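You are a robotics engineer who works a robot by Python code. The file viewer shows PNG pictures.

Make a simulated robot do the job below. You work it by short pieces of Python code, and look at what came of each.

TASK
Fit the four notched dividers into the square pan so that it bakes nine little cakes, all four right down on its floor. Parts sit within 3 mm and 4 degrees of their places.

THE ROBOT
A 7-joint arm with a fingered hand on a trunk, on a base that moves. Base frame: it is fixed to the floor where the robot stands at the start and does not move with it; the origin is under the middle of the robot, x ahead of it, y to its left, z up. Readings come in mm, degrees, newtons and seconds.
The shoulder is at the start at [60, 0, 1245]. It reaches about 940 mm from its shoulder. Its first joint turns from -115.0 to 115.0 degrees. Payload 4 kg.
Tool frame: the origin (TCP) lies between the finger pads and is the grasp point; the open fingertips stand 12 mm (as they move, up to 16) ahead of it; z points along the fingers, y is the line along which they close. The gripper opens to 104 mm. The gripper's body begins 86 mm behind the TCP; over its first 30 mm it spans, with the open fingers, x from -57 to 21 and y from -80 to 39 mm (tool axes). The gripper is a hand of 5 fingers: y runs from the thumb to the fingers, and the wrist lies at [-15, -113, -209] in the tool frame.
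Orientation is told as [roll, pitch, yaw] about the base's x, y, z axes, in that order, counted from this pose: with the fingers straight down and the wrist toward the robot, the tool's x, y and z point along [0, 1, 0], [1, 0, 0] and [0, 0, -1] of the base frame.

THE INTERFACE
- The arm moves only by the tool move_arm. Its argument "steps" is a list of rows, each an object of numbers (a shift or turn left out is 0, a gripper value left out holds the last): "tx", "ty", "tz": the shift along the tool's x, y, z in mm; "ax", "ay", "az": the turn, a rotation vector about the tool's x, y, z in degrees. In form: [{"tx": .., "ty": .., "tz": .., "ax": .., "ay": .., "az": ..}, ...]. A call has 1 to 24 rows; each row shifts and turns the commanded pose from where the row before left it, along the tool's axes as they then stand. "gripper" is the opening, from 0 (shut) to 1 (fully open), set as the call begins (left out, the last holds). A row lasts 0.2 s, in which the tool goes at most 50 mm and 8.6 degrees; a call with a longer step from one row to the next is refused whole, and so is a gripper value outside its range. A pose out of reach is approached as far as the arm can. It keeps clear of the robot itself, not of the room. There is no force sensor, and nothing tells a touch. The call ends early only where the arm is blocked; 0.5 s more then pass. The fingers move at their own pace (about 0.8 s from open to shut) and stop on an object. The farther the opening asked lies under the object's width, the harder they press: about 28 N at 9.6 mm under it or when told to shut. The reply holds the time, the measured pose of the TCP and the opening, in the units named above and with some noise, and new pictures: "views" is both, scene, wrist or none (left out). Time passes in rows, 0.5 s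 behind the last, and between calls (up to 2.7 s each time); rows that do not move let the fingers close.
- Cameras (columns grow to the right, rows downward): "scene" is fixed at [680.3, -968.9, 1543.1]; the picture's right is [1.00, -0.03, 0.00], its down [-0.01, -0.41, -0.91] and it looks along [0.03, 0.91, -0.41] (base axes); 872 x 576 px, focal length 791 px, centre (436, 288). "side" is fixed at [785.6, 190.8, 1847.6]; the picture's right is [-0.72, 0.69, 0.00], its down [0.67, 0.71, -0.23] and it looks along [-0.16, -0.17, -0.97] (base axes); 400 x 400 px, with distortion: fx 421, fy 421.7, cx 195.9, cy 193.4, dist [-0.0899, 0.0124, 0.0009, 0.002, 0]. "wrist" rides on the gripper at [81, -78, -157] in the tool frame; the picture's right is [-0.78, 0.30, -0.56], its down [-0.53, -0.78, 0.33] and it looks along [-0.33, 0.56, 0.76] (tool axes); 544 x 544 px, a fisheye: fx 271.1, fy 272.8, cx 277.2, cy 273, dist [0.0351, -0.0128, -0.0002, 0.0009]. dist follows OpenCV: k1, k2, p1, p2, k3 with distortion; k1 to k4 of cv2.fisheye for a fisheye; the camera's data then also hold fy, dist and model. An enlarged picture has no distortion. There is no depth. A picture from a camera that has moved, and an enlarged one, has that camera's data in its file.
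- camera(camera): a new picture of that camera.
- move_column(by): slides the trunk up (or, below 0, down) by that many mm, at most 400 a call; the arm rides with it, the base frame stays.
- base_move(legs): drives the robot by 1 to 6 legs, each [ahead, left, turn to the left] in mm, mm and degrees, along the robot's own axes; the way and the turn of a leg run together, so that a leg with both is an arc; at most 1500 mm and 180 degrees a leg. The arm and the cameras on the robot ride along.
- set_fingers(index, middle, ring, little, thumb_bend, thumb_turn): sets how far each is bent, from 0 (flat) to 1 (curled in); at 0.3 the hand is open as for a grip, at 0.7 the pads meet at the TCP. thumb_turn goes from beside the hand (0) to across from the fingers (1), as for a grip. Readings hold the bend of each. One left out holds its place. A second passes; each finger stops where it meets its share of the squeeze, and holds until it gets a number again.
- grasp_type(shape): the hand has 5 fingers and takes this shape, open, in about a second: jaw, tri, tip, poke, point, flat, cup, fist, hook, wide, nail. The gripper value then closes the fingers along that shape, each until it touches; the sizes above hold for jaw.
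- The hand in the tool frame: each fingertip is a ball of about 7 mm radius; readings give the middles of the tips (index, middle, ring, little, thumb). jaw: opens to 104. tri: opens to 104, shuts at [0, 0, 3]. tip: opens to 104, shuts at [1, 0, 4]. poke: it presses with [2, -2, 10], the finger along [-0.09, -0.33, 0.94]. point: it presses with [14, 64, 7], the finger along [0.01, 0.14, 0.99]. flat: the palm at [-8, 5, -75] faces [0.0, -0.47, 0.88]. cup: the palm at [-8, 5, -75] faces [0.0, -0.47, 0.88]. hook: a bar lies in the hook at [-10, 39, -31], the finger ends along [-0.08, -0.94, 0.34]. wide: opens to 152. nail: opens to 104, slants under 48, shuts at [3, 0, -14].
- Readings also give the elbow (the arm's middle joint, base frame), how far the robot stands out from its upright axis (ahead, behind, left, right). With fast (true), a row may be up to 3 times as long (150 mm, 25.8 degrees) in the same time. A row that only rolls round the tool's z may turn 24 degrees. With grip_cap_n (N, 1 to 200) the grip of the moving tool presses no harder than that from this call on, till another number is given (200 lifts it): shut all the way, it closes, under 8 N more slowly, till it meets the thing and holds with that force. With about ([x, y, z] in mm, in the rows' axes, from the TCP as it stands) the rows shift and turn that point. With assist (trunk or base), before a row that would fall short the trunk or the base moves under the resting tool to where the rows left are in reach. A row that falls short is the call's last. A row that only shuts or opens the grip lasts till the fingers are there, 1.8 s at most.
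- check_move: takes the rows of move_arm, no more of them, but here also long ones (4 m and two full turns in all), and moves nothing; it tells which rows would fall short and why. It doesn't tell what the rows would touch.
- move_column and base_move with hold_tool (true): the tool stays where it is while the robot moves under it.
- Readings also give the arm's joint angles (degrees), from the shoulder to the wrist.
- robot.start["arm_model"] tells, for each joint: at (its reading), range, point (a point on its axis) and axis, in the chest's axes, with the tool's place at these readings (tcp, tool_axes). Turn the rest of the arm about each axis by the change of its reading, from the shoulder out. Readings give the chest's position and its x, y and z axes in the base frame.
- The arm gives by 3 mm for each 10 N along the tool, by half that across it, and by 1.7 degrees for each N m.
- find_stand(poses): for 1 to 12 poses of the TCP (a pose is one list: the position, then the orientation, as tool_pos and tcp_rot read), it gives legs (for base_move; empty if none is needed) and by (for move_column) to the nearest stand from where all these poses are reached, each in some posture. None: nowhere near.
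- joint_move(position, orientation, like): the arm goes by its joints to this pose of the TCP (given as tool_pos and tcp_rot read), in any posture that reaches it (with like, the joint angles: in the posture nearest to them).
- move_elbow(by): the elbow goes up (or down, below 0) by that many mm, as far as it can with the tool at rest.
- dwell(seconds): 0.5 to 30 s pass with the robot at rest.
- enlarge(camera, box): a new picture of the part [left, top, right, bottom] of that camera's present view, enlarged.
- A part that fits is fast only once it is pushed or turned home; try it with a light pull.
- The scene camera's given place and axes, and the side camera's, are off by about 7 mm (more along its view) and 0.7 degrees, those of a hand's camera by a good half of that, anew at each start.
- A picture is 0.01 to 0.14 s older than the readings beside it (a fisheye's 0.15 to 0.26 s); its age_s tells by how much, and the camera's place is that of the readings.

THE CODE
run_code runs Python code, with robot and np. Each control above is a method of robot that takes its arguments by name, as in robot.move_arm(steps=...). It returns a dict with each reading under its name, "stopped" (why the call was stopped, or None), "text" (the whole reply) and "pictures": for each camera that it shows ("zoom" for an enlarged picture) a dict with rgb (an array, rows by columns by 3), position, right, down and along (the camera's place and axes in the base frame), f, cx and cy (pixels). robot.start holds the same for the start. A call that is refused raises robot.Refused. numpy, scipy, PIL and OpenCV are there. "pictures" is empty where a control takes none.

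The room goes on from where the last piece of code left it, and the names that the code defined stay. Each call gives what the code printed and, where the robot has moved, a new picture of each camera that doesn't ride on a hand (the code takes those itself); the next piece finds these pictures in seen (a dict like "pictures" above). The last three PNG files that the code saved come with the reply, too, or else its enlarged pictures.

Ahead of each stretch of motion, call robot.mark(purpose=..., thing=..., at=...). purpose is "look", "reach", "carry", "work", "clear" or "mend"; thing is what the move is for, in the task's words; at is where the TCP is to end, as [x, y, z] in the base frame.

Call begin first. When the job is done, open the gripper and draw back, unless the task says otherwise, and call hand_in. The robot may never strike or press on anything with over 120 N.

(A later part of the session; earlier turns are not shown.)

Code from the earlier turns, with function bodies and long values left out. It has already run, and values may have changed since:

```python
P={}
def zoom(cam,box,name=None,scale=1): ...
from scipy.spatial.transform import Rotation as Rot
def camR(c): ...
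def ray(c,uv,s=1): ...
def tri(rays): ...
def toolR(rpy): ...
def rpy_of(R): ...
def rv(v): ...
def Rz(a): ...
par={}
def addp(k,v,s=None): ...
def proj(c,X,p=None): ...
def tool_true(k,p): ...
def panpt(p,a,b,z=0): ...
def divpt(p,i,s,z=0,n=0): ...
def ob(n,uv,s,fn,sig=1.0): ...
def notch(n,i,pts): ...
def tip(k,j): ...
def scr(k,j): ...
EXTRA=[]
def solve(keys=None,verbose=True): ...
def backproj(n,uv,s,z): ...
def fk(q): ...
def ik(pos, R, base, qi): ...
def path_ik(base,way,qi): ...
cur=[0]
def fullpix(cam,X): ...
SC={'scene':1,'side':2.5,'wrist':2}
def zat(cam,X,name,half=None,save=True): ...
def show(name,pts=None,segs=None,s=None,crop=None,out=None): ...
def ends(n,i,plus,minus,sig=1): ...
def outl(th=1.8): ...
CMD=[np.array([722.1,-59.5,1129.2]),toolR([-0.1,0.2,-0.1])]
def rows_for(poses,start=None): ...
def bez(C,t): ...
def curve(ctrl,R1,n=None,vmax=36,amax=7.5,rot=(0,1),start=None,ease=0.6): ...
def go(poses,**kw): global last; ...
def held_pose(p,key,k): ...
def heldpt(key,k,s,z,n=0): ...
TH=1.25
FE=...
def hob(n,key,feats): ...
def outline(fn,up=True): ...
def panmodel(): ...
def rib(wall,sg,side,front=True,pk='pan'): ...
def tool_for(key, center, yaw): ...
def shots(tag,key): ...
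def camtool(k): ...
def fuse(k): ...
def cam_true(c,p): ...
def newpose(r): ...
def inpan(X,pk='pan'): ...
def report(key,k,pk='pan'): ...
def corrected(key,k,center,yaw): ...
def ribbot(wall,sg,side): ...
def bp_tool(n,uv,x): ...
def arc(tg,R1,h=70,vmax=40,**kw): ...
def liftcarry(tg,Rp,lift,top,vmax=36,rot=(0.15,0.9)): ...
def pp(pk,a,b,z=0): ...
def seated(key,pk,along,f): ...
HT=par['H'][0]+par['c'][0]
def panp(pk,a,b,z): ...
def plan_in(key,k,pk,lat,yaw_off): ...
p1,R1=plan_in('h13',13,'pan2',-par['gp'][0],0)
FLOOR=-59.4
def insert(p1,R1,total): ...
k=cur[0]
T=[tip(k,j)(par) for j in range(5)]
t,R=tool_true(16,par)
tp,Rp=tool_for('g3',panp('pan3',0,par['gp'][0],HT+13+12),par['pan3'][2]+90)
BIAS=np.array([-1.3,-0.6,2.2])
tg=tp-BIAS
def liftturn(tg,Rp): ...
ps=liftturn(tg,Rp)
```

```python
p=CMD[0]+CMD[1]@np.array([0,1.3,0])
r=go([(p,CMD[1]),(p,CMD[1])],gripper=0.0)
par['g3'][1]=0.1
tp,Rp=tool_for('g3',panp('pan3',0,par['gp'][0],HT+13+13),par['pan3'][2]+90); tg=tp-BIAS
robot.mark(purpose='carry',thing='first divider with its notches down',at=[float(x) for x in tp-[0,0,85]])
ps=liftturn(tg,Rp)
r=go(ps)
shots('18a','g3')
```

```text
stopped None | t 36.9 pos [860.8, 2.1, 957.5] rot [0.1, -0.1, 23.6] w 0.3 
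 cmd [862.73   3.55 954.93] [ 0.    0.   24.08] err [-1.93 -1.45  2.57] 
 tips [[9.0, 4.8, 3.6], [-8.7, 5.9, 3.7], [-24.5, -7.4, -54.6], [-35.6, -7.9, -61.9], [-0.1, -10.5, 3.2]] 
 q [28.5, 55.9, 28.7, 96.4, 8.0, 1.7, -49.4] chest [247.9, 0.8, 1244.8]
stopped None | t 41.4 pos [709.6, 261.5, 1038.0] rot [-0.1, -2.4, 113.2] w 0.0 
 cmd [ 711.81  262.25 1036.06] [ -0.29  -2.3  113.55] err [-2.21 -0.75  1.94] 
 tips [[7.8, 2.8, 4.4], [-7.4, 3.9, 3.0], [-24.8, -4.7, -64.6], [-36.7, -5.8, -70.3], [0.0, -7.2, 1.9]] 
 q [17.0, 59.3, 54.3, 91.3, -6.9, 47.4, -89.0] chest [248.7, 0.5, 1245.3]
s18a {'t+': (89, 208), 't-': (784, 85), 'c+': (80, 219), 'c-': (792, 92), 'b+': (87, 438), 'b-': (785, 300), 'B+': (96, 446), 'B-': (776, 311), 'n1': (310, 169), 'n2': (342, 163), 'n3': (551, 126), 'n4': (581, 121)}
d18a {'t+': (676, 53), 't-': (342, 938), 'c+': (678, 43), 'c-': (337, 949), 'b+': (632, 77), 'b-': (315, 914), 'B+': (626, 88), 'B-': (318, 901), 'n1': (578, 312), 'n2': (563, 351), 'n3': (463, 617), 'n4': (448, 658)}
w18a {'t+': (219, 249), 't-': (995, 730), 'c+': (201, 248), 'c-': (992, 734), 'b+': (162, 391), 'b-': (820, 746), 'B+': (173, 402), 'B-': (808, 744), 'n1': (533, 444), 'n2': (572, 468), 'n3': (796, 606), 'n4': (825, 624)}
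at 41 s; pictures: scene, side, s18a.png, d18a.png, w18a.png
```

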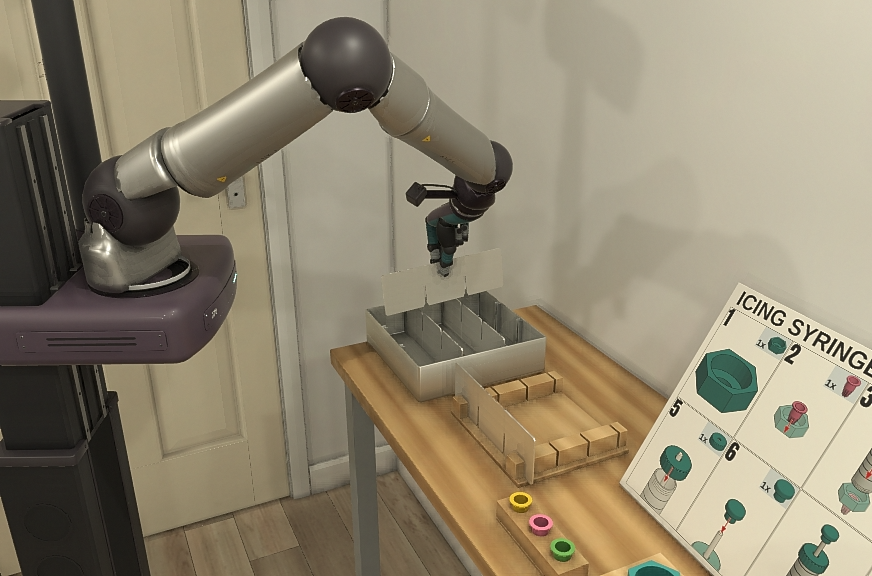

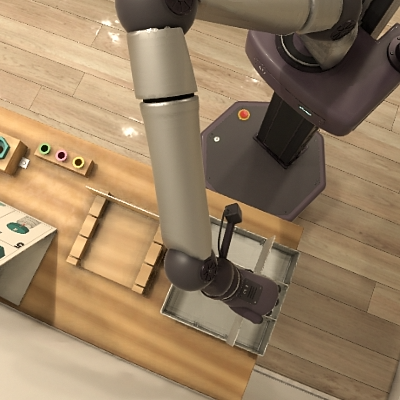

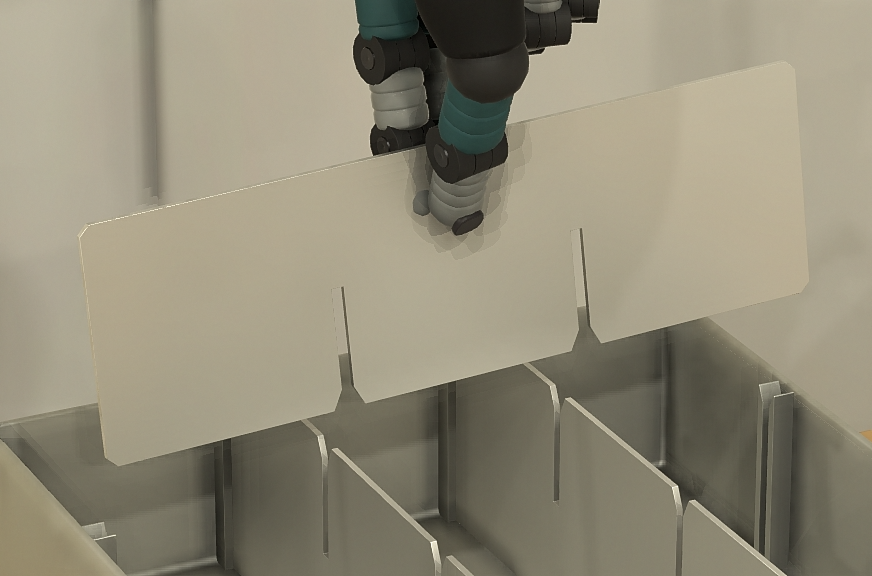

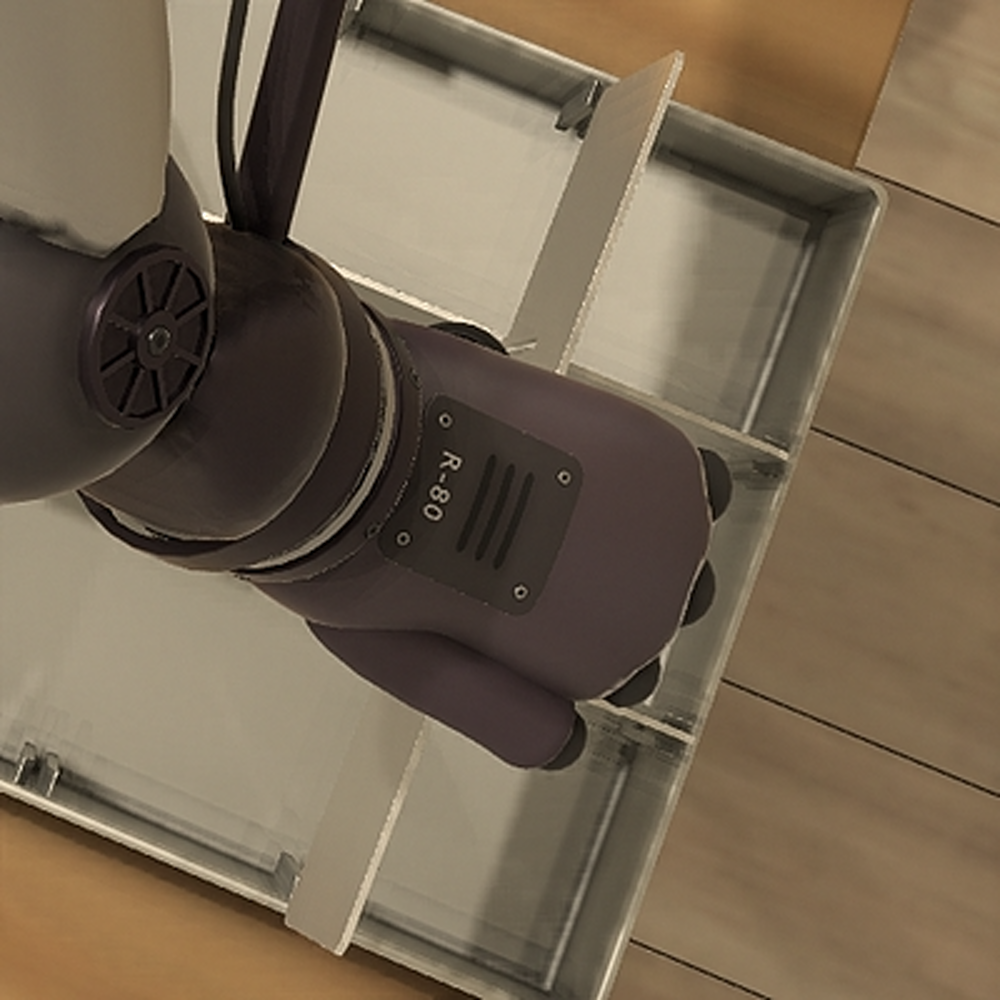

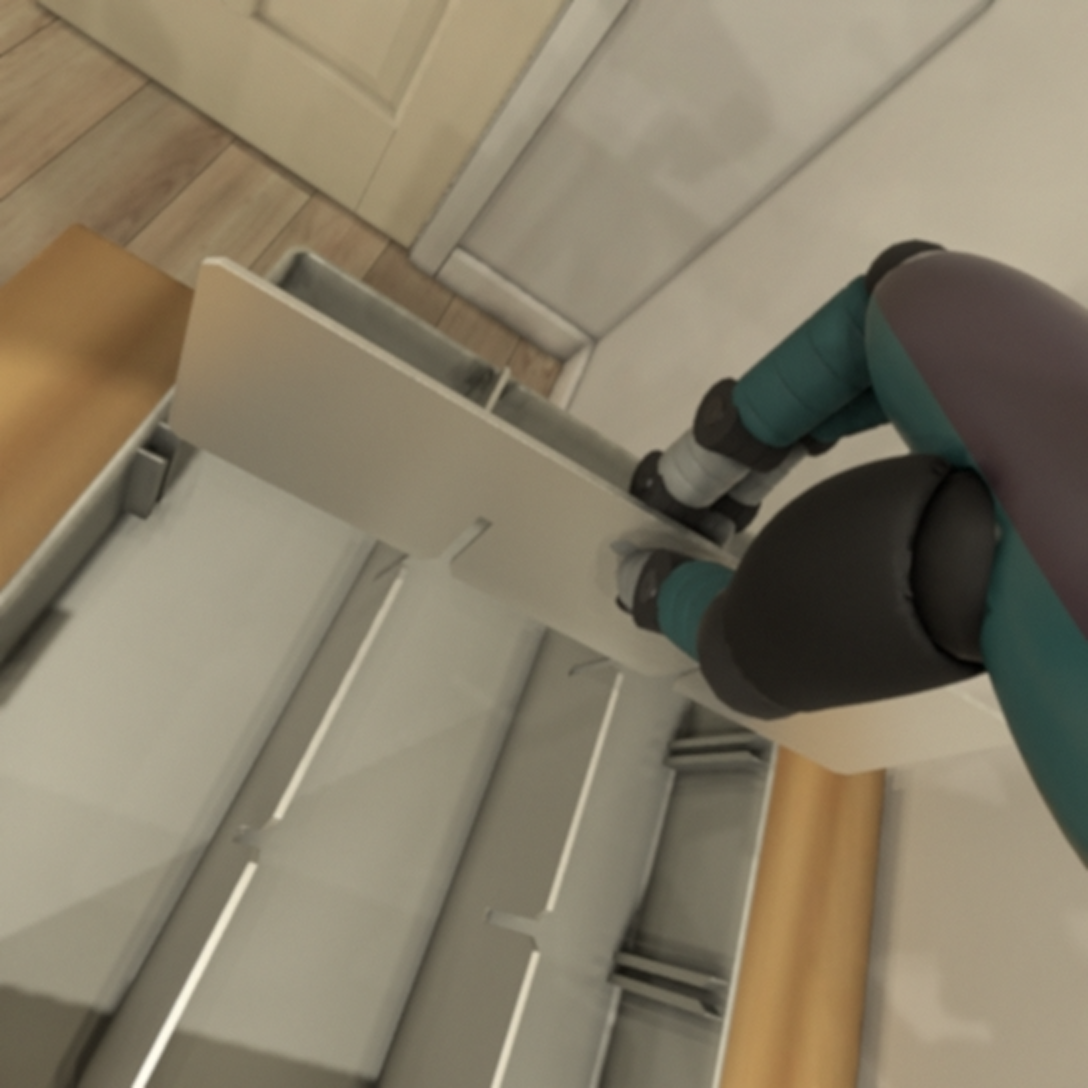

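```python
hb=lambda p:-p['H'][0]-p['c'][0]
FE.update({'m1':(FE['n1'][0],hb),'m2':(FE['n2'][0],hb),'m3':(FE['n3'][0],hb),'m4':(FE['n4'][0],hb)})
addp('h18',par['g3'].copy(),[20]*6); del par['g3']
hob('s18a','h18',{'m1<':(334,412),'m2<':(366,403),'m3<':(572,351),'m4<':(602,343),'t+<':(89,226),'c+<':(80,238),'b+<':(107,458),'B+<':(119,466),'t-<':(786,62),'c-<':(795,69),'b-<':(809,283),'B-<':(801,293)})
hob('d18a','h18',{'t+':(678,62),'c+':(680,53),'t-':(345,945),'c-':(341,953),'b+<':(609,86),'b-<':(285,922)})
hob('w18a','h18',{'t+':(221,261),'c+':(204,262),'b+<':(168,424),'b-<':(850,775)})
for j,uv in enumerate([(404,539),(520,592),(564,477),(445,419)]): ob('d18a',uv,2.5,scr(18,j),.6)
ob('w18a',(302,249),2,pp('pan3',-1,1),1.5); ob('d18a',(883,188),2.5,pp('pan3',-1,1),1.5)
for key,fe in {'e2':{'n2':(404,568),'n3':(277,820),'n4':(252,864)},'e4b':{'n2':(620,675),'n3':(549,910),'n4':(536,953)}}.items():
    for f,uv in fe.items(): ob('w18a',uv,2,seated(key,'pan3','b',f),1.2)
ob('w18a',(137,447),2,rib('-a',1,-1,False,'pan3'),1.5); ob('w18a',(167,461),2,rib('-a',1,-1,True,'pan3'),1.5)
for key,fe in {'e2':{'n1':(321,433),'n2':(336,449),'n3':(435,541),'n4':(451,557)},'e4b':{'n1':(554,383),'n2':(570,398),'n3':(677,486),'n4':(695,501)}}.items():
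    for f,uv in fe.items(): ob('s18a',uv,1,seated(key,'pan3','b',f),1.2)
s=solve(verbose=False); outl()
for k in('h18','pan3','e2','e4b','fz','H','c','L','g','gp','pose18'): print(k,par[k])
report('h18',18,'pan3')
sg=outline(lambda s,z:heldpt('h18',18,s,z,-TH)(par))
show('s18a',segs=sg); show('w18a',segs=sg); show('d18a',segs=sg)
```

```text
w2r [112.25 236.75] [2.06 1.15]
s5a [198. 224.] [ 0.65 -7.86]
w12a [141.25 399.25] [2.9  1.12]
s16p [364. 115.] [ 2.72 -1.83]
s18a [554. 383.] [0.47 2.27]
h18 [ -0.21   0.82 -12.69   6.8   -3.28   0.07]
pan3 [726.13 226.84  24.13 952.2 ]
e2 [-38.25  -0.66  13.09   0.  ]
e4b [37.47  0.63 12.95 -0.21]
fz [-59.09]
H [68.98]
c [2.85]
L [222.37]
g [37.55]
gp [37.55]
pose18 [-0.14  0.26 -0.32 -0.04  0.05  0.04]
t+ [-108.35   39.73   92.31]
t- [107.93  36.44 104.96]
b+ [-107.26   34.33   23.49]
b- [114.7   30.96  36.48]
at 41 s; pictures: s18a.png, w18a.png, d18a.png
```

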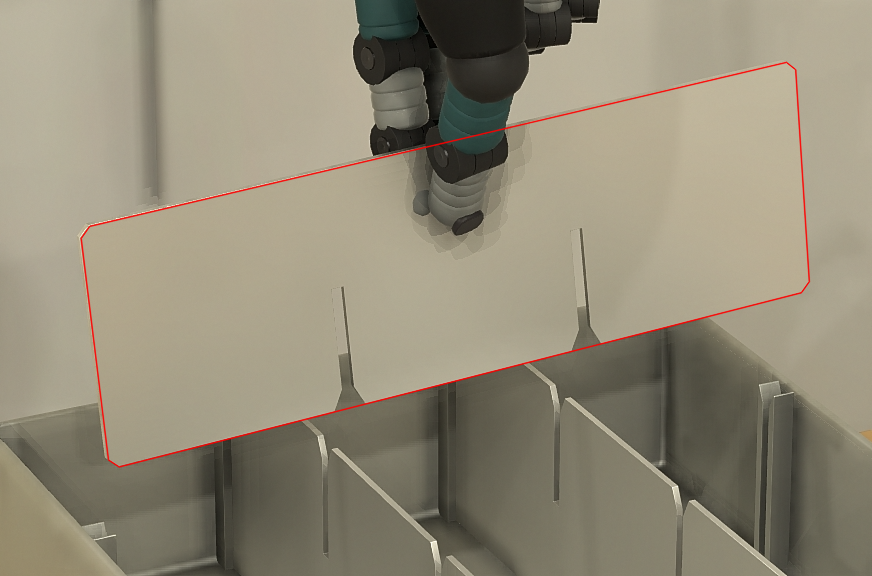

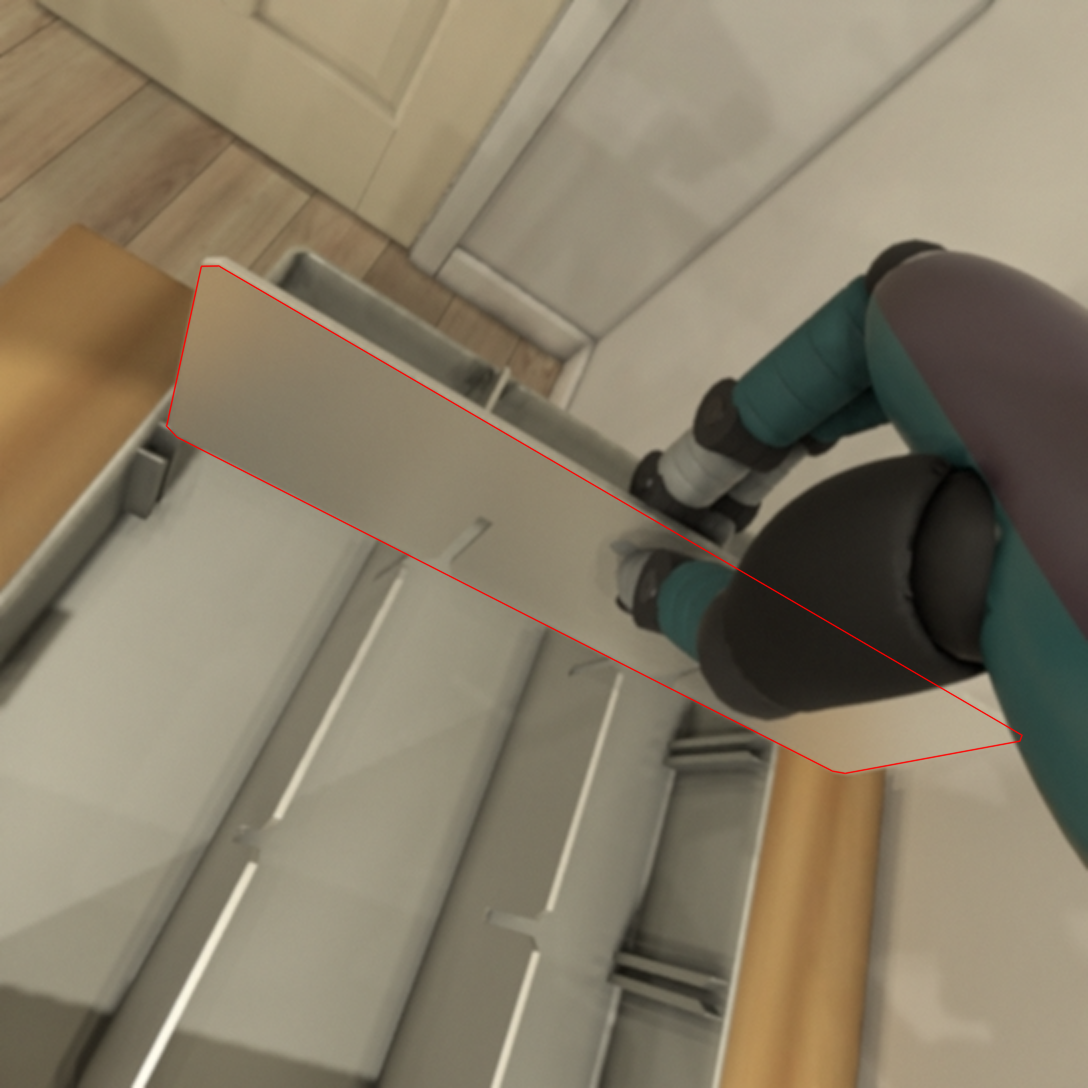

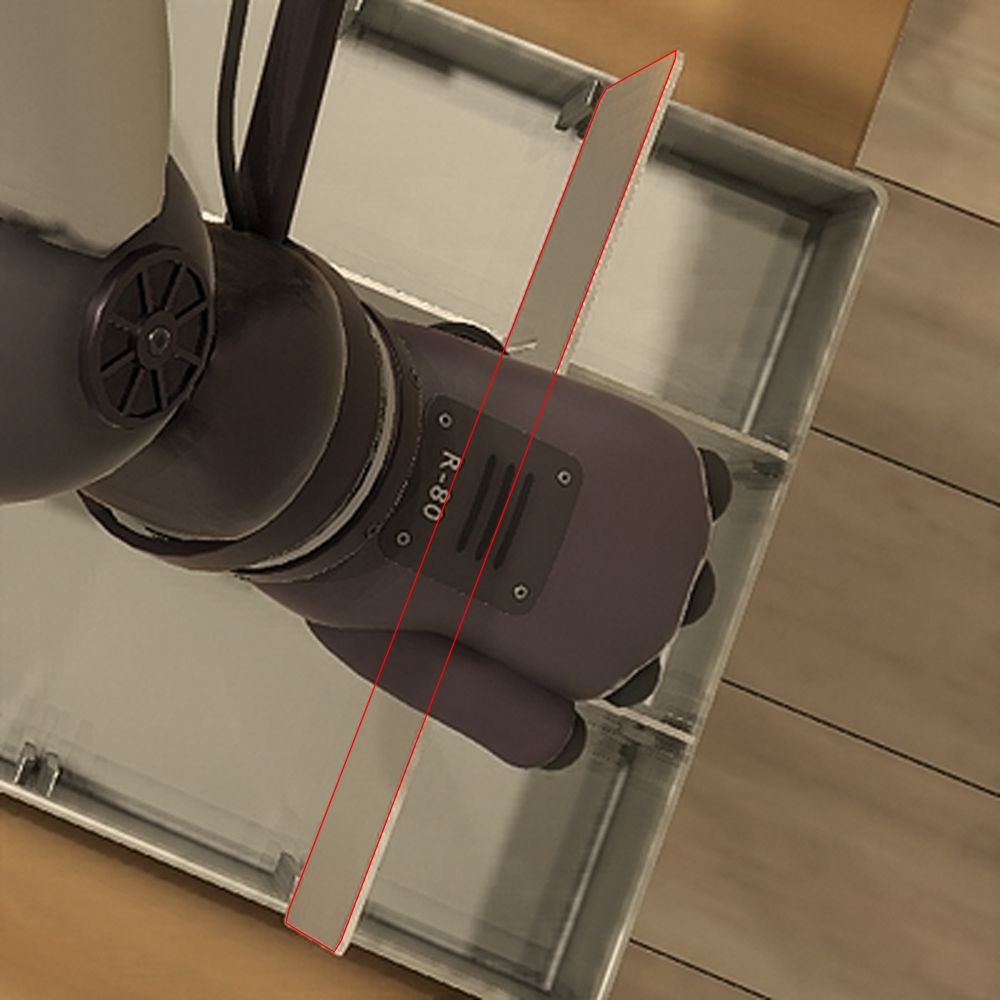

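```python
HT=par['H'][0]+par['c'][0]
p1,R1=corrected('h18',18,panp('pan3',0,par['gp'][0],HT+16),par['pan3'][2]+90)
print(p1-CMD[0],rpy_of(R1))
r=go(curve([p1],R1,n=4,rot=(0,.8)))
shots('19a','h18')
```

```text
[ -0.86   0.32 -10.83] [  3.05  -6.79 114.28]
stopped None | t 42.5 pos [709.7, 261.1, 1027.9] rot [3.0, -6.8, 114.2] w 0.0 
 cmd [ 710.95  262.57 1025.24] [  3.05  -6.79 114.28] err [-1.25 -1.47  2.66] 
 tips [[7.8, 2.8, 4.4], [-9.8, 4.4, 2.7], [-24.6, -3.7, -65.8], [-36.7, -5.8, -70.3], [-1.2, -8.0, 1.9]] 
 q [17.7, 64.2, 55.0, 87.8, -5.6, 51.8, -91.5] chest [249.0, 0.4, 1245.3]
s19a {'t+': (89, 215), 't-': (782, 81), 'c+': (80, 227), 'c-': (790, 89), 'b+': (89, 445), 'b-': (785, 296), 'B+': (99, 452), 'B-': (776, 307), 'n1': (309, 173), 'n2': (341, 166), 'n3': (549, 126), 'n4': (580, 120), 'm1': (314, 406), 'm2': (345, 399), 'm3': (549, 356), 'm4': (579, 349)}
d19a {'t+': (672, 54), 't-': (350, 936), 'c+': (674, 45), 'c-': (344, 946), 'b+': (628, 79), 'b-': (321, 913), 'B+': (622, 90), 'B-': (325, 900), 'n1': (578, 312), 'n2': (564, 351), 'n3': (467, 616), 'n4': (452, 657), 'm1': (535, 328), 'm2': (522, 364), 'm3': (432, 607), 'm4': (418, 645)}
w19a {'t+': (220, 247), 't-': (984, 695), 'c+': (204, 247), 'c-': (982, 701), 'b+': (170, 400), 'b-': (816, 732), 'B+': (180, 411), 'B-': (804, 730), 'n1': (517, 420), 'n2': (555, 443), 'n3': (778, 574), 'n4': (808, 591), 'm1': (409, 528), 'm2': (440, 544), 'm3': (624, 638), 'm4': (650, 651)}
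at 43 s; pictures: scene, side, s19a.png, d19a.png, w19a.png
```

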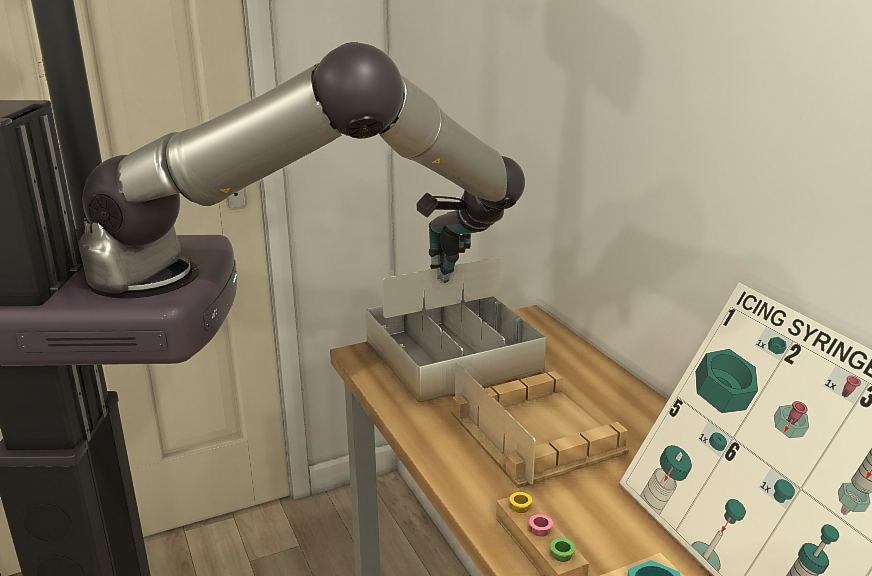

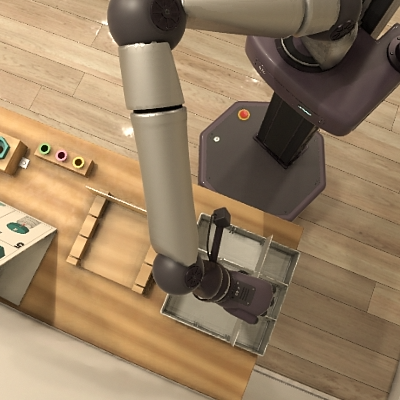

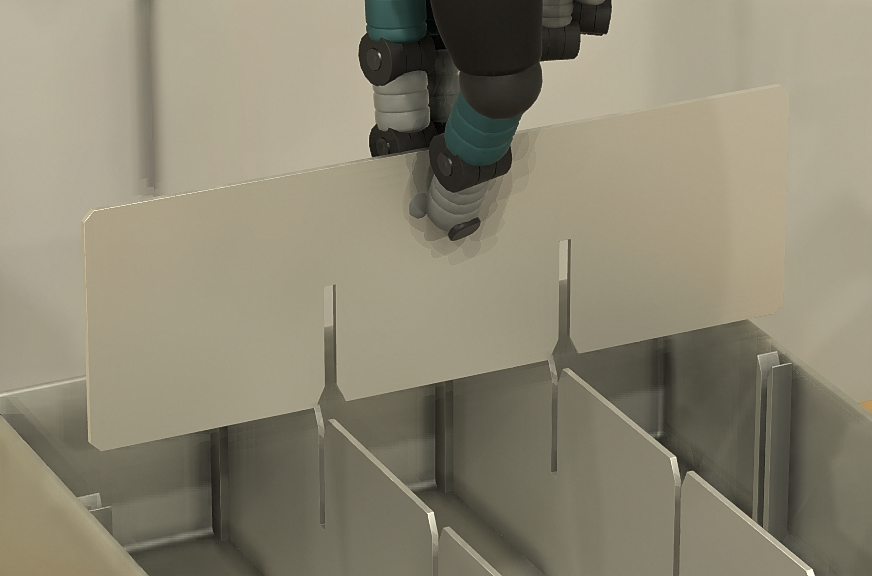

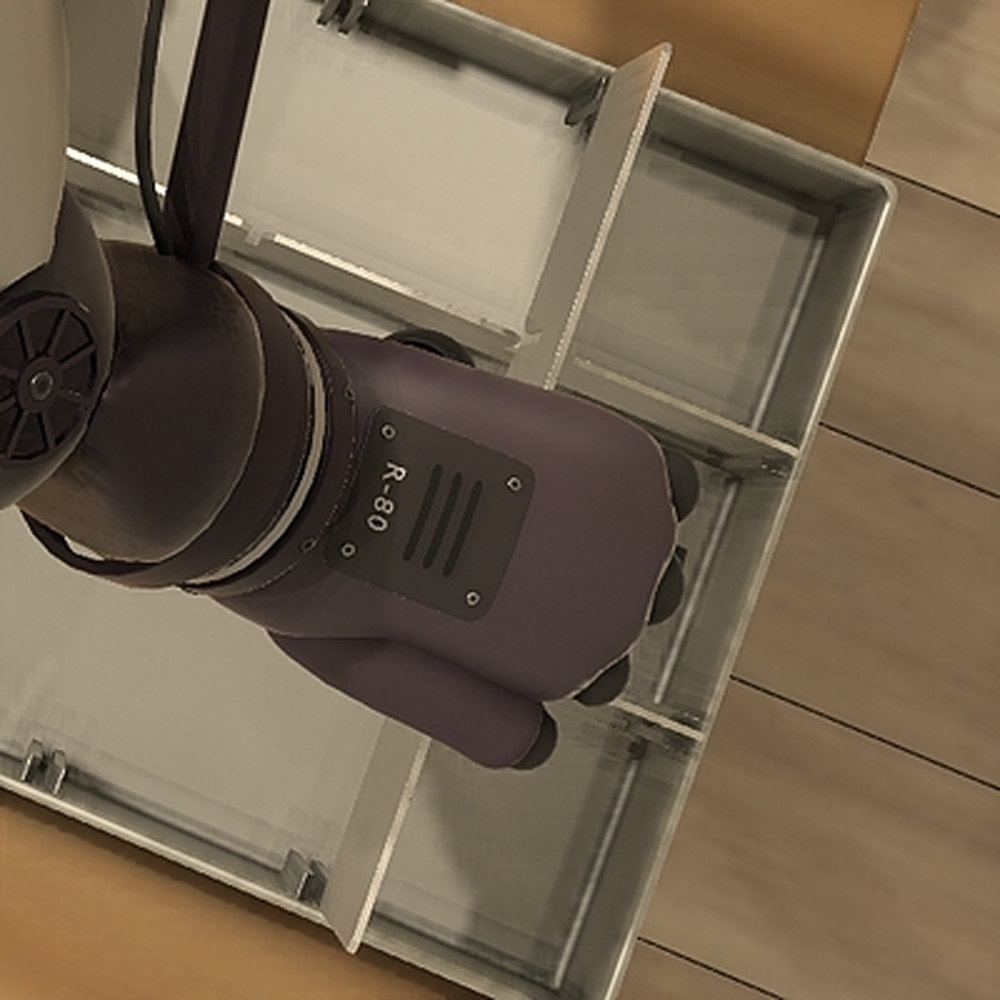

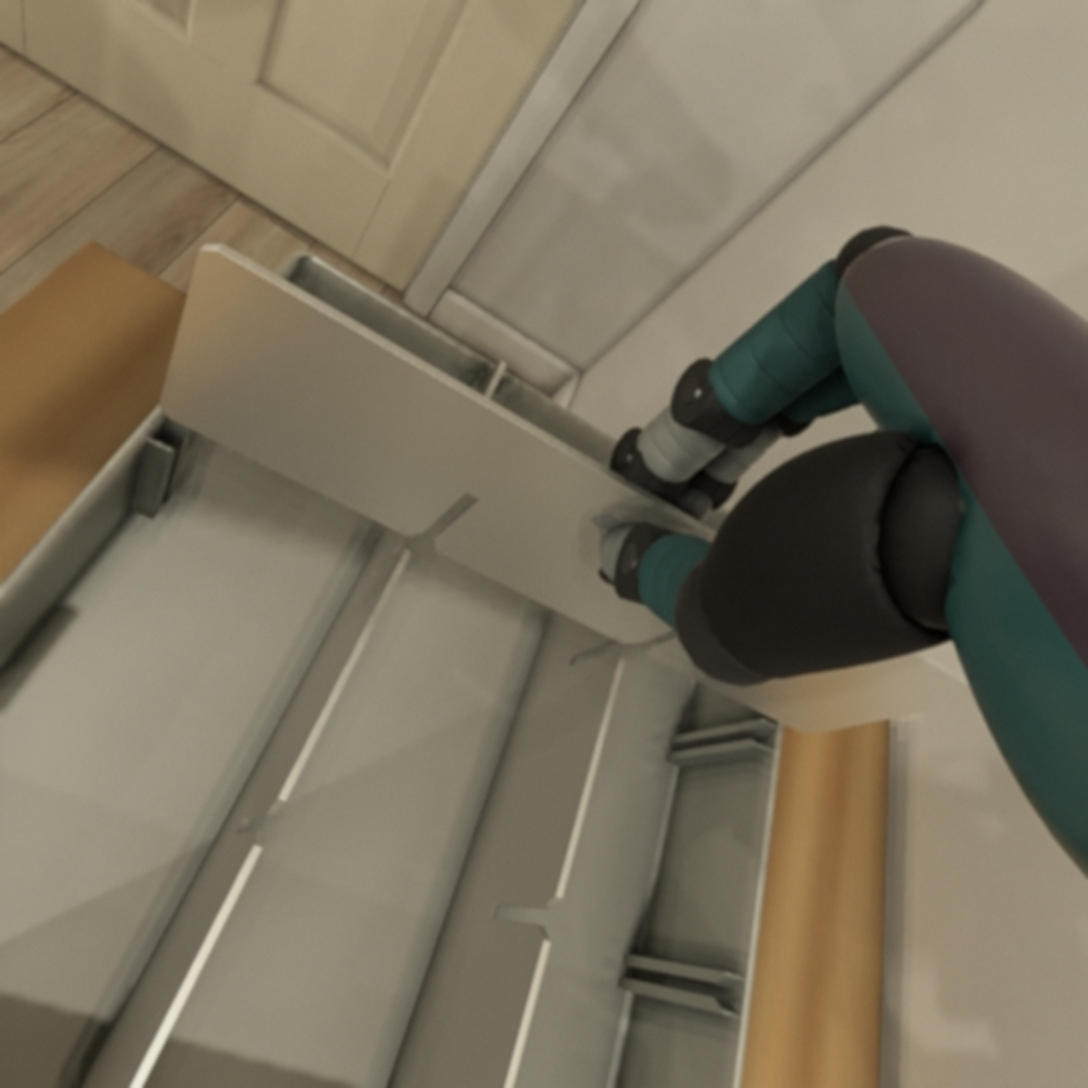

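```python
addp('h19',par['h18'].copy(),[3,3,3,2,2,2])
hob('s19a','h19',{'m1<':(316,406),'m2<':(346,400),'m3<':(550,359),'m4<':(579,353),'t+<':(94,211),'c+<':(85,222),'b+<':(91,442),'B+<':(102,450),'t-<':(781,85),'c-<':(789,92),'b-<':(783,303),'B-<':(774,314)})
hob('d19a','h19',{'t+':(665,54),'c+':(668,45),'t-':(356,940),'c-':(352,951),'b+<':(616,73),'b-<':(322,911)})
hob('w19a','h19',{'t+':(219,247),'c+':(203,247),'b+<':(160,406),'b-<':(811,731),'m1<':(407,535)})
for j,uv in enumerate([(348,550),(473,597),(514,483),(388,431)]): ob('d19a',uv,2.5,scr(19,j),.6)
ob('w19a',(306,255),2,pp('pan3',-1,1),1.5); ob('d19a',(893,184),2.5,pp('pan3',-1,1),1.5)
for key,fe in {'e2':{'n2':(408,552),'n3':(283,800),'n4':(258,847)},'e4b':{'n2':(622,659),'n3':(560,897),'n4':(547,941)}}.items():
    for f,uv in fe.items(): ob('w19a',uv,2,seated(key,'pan3','b',f),1.2)
solve(['h19','pose19']); report('h19',19,'pan3')
for f in('m1','m2','m3','m4'): print(f,inpan(heldpt('h19',19,*FE[f])(par),'pan3'))
p1,R1=corrected('h19',19,panp('pan3',0,par['gp'][0],HT+13),par['pan3'][2]+90)
print('correction',p1-CMD[0],np.degrees(Rot.from_matrix(R1@CMD[1].T).as_rotvec()))
```

```text
rms 0.575711960398862
h19 [ -0.83   1.09 -12.32   7.48  -2.15  -0.74] +- [0.16 0.22 0.42 0.26 0.12 0.11]
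pose19 [ 0.01 -0.04  0.67  0.01 -0.12  0.05] +- [0.14 0.15 0.39 0.07 0.07 0.08]
t+ [-107.48   35.01   89.51]
t- [109.14  39.33  87.  ]
b+ [-111.11   34.01   20.58]
b- [111.2   38.45  18.  ]
m1 [-42.45  35.34  16.94]
m2 [-32.59  35.54  16.82]
m3 [32.62 36.84 16.07]
m4 [42.48 37.04 15.95]
correction [-0.81  0.28 -3.41] [ 0.98 -0.28 -1.15]
at 43 s; pictures: none, as the robot has not moved
```

```python
ps=[((p1*0.8+CMD[0]*0.2)*[1,1,0]+[0,0,CMD[0][2]-1],R1)]+[(p1-[0,0,d],R1) for d in(0,4,8,11)]
r=go(ps)
shots('20a','h19')
```

```text
stopped None | t 43.9 pos [708.9, 262.4, 1012.4] rot [2.3, -7.3, 113.4] w 0.0 
 cmd [ 710.14  262.85 1010.83] [  2.39  -7.56 113.22] err [-1.24 -0.45  1.57] 
 tips [[7.8, 2.8, 4.4], [-9.8, 4.4, 2.7], [-24.6, -3.7, -65.8], [-36.7, -5.8, -70.3], [-1.2, -8.0, 1.9]] 
 q [18.2, 65.9, 54.6, 88.6, -5.8, 49.1, -92.6] chest [248.9, 0.5, 1245.3]
s20a {'t+': (91, 216), 't-': (780, 84), 'c+': (82, 227), 'c-': (788, 92), 'b+': (89, 443), 'b-': (782, 298), 'B+': (99, 451), 'B-': (774, 308), 'n1': (310, 174), 'n2': (342, 168), 'n3': (549, 128), 'n4': (580, 123), 'm1': (313, 405), 'm2': (344, 399), 'm3': (547, 356), 'm4': (577, 349)}
d20a {'t+': (672, 57), 't-': (348, 940), 'c+': (674, 47), 'c-': (342, 951), 'b+': (629, 79), 'b-': (320, 916), 'B+': (623, 90), 'B-': (323, 903), 'n1': (577, 315), 'n2': (563, 355), 'n3': (465, 620), 'n4': (450, 661), 'm1': (535, 329), 'm2': (522, 365), 'm3': (431, 610), 'm4': (417, 647)}
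w20a {'t+': (231, 248), 't-': (987, 689), 'c+': (213, 248), 'c-': (984, 695), 'b+': (172, 402), 'b-': (819, 728), 'B+': (182, 412), 'B-': (807, 726), 'n1': (529, 422), 'n2': (567, 444), 'n3': (786, 572), 'n4': (815, 589), 'm1': (415, 529), 'm2': (446, 545), 'm3': (630, 637), 'm4': (655, 650)}
at 44 s; pictures: scene, side, s20a.png, d20a.png, w20a.png
```

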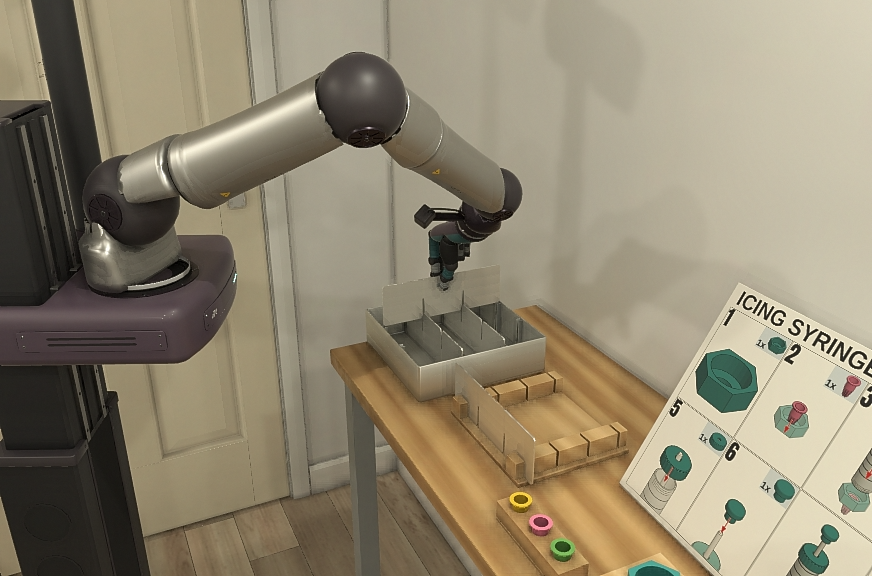

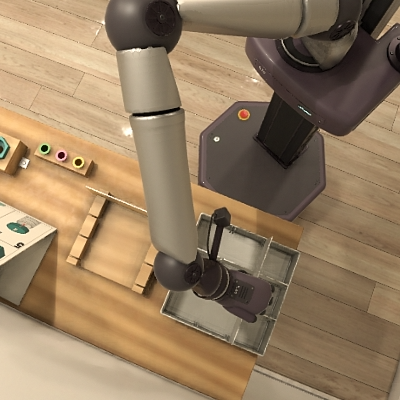

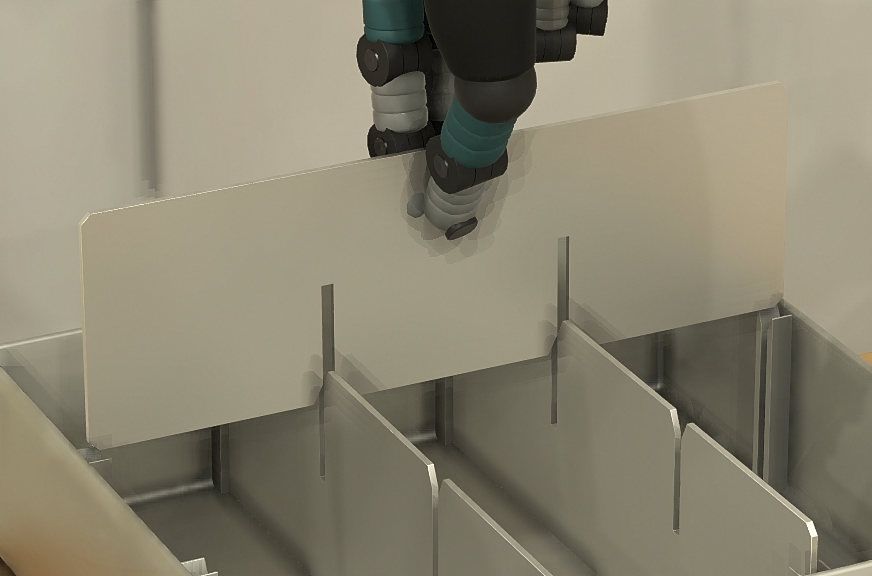

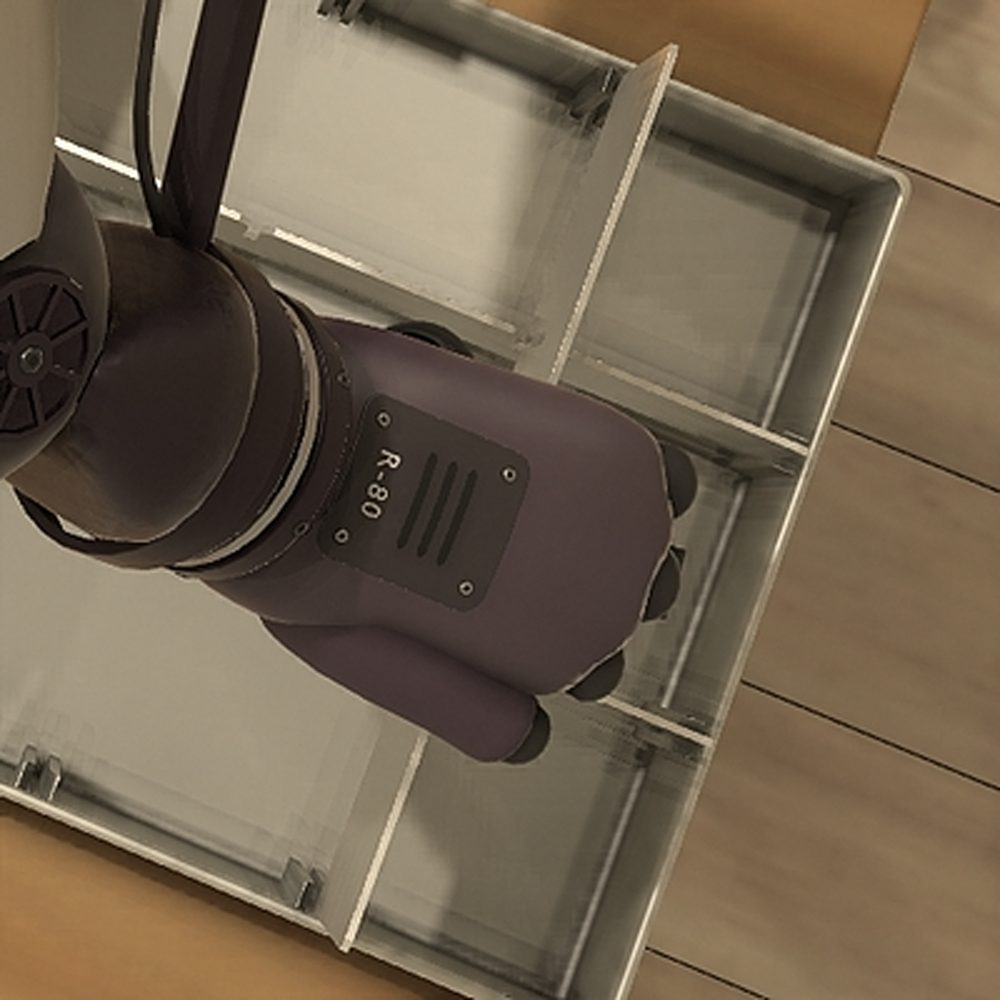

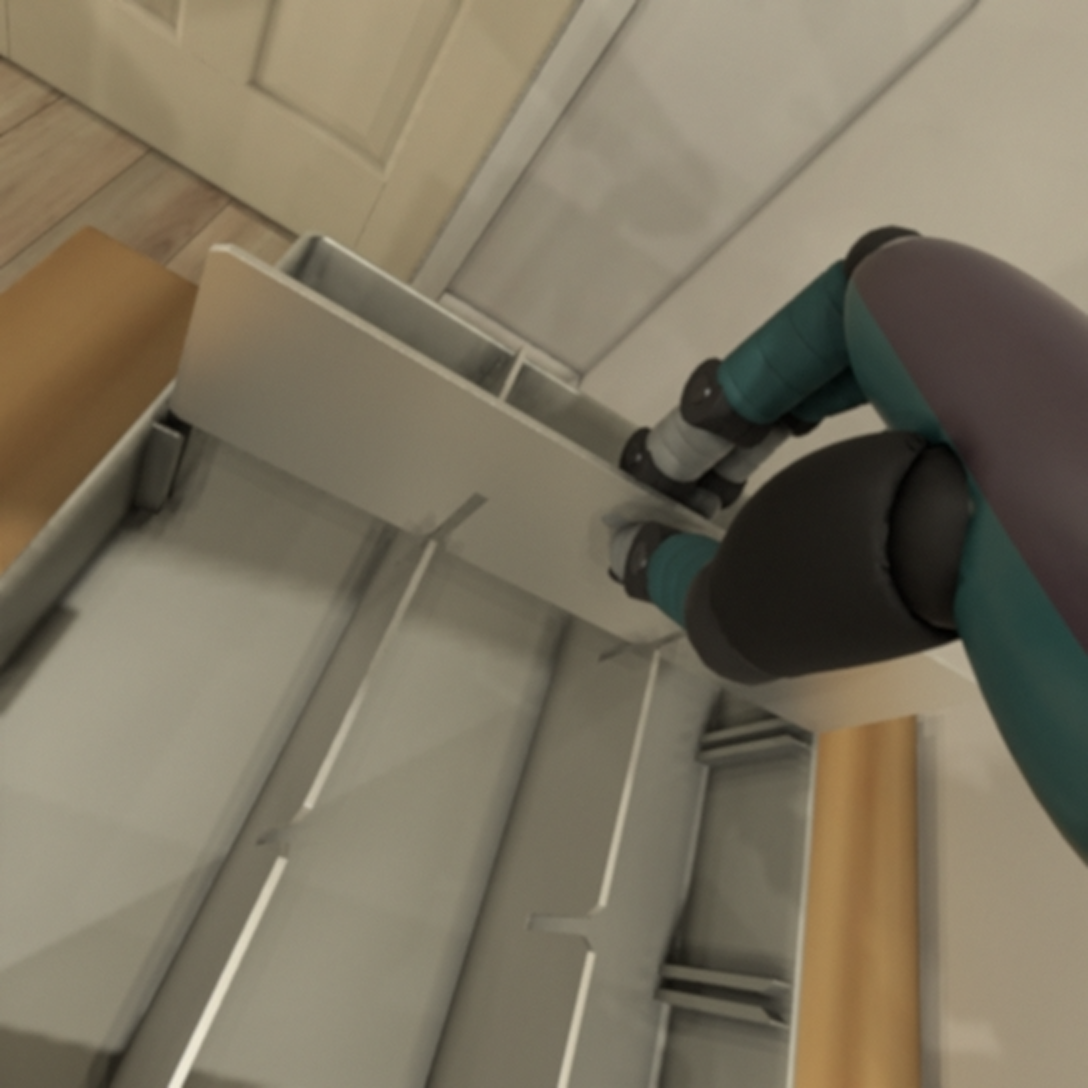

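```python
addp('h20',par['h19'].copy(),[3,3,3,2,2,2])
hob('s20a','h20',{'t+<':(91,214),'c+<':(82,225),'b+<':(89,441),'t-<':(779,82)})
hob('d20a','h20',{'t+':(671,55),'c+':(673,46),'t-':(349,938),'c-':(344,949),'b+<':(623,76),'b-<':(317,912)})
hob('w20a','h20',{'t+':(230,248),'c+':(213,248),'b+<':(169,408),'b-<':(819,730)})
for j,uv in enumerate([(342,537),(466,588),(509,474),(384,419)]): ob('d20a',uv,2.5,scr(20,j),.6)
ob('w20a',(313,234),2,pp('pan3',-1,1),1.5); ob('d20a',(907,178),2.5,pp('pan3',-1,1),1.5)
solve(['h20','pose20']); report('h20',20,'pan3')
p1,R1=corrected('h20',20,panp('pan3',0,par['gp'][0],HT+0),par['pan3'][2]+90)
dr=np.degrees(Rot.from_matrix(R1@CMD[1].T).as_rotvec()); print('correction',p1-CMD[0],dr)
assert np.abs((p1-CMD[0])[:2]).max()<1.5 and np.abs(dr).max()<1
r=go(insert(p1,R1,-FLOOR+0.5))
shots('21a','h20')
```

```text
rms 0.5728212583358395
h20 [ -0.9    0.92 -12.95   7.47  -2.15  -0.9 ] +- [0.18 0.26 0.53 0.36 0.15 0.12]
pose20 [-0.62 -0.11  0.59  0.02  0.04 -0.02] +- [0.2  0.21 0.49 0.09 0.08 0.09]
t+ [-108.07   37.1    73.64]
t- [108.6   38.32  73.3 ]
b+ [-111.02   36.99    4.67]
b- [111.34  38.24   4.32]
correction [-0.16 -0.22 -1.64] [ 0.11 -0.05 -0.32]
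stopped None | t 46.7 pos [707.9, 260.7, 952.6] rot [2.3, -7.6, 112.8] w 0.0 
 cmd [709.99 262.63 949.29] [  2.3   -7.65 112.91] err [-2.09 -1.93  3.31] 
 tips [[7.8, 2.8, 4.4], [-9.5, 4.2, 4.1], [-24.6, -3.7, -65.8], [-36.7, -5.8, -70.3], [-1.2, -8.0, 1.9]] 
 q [16.7, 72.8, 51.4, 87.0, -8.1, 44.8, -95.6] chest [248.7, 0.4, 1245.4]
s21a {'t+': (99, 226), 't-': (776, 88), 'c+': (90, 237), 'c-': (784, 95), 'b+': (97, 445), 'b-': (777, 293), 'B+': (106, 452), 'B-': (769, 303), 'n1': (314, 182), 'n2': (345, 176), 'n3': (549, 134), 'n4': (579, 128), 'm1': (316, 405), 'm2': (347, 398), 'm3': (546, 353), 'm4': (576, 346)}
d21a {'t+': (677, 58), 't-': (344, 941), 'c+': (679, 49), 'c-': (339, 952), 'b+': (637, 79), 'b-': (319, 920), 'B+': (632, 91), 'B-': (322, 907), 'n1': (579, 317), 'n2': (564, 356), 'n3': (464, 622), 'n4': (449, 663), 'm1': (541, 331), 'm2': (527, 367), 'm3': (434, 613), 'm4': (420, 651)}
w21a {'t+': (229, 251), 't-': (985, 690), 'c+': (212, 251), 'c-': (983, 695), 'b+': (171, 405), 'b-': (817, 728), 'B+': (181, 416), 'B-': (805, 726), 'n1': (528, 424), 'n2': (566, 447), 'n3': (785, 574), 'n4': (814, 591), 'm1': (414, 532), 'm2': (445, 547), 'm3': (629, 639), 'm4': (654, 651)}
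at 47 s; pictures: scene, side, s21a.png, d21a.png, w21a.png
```

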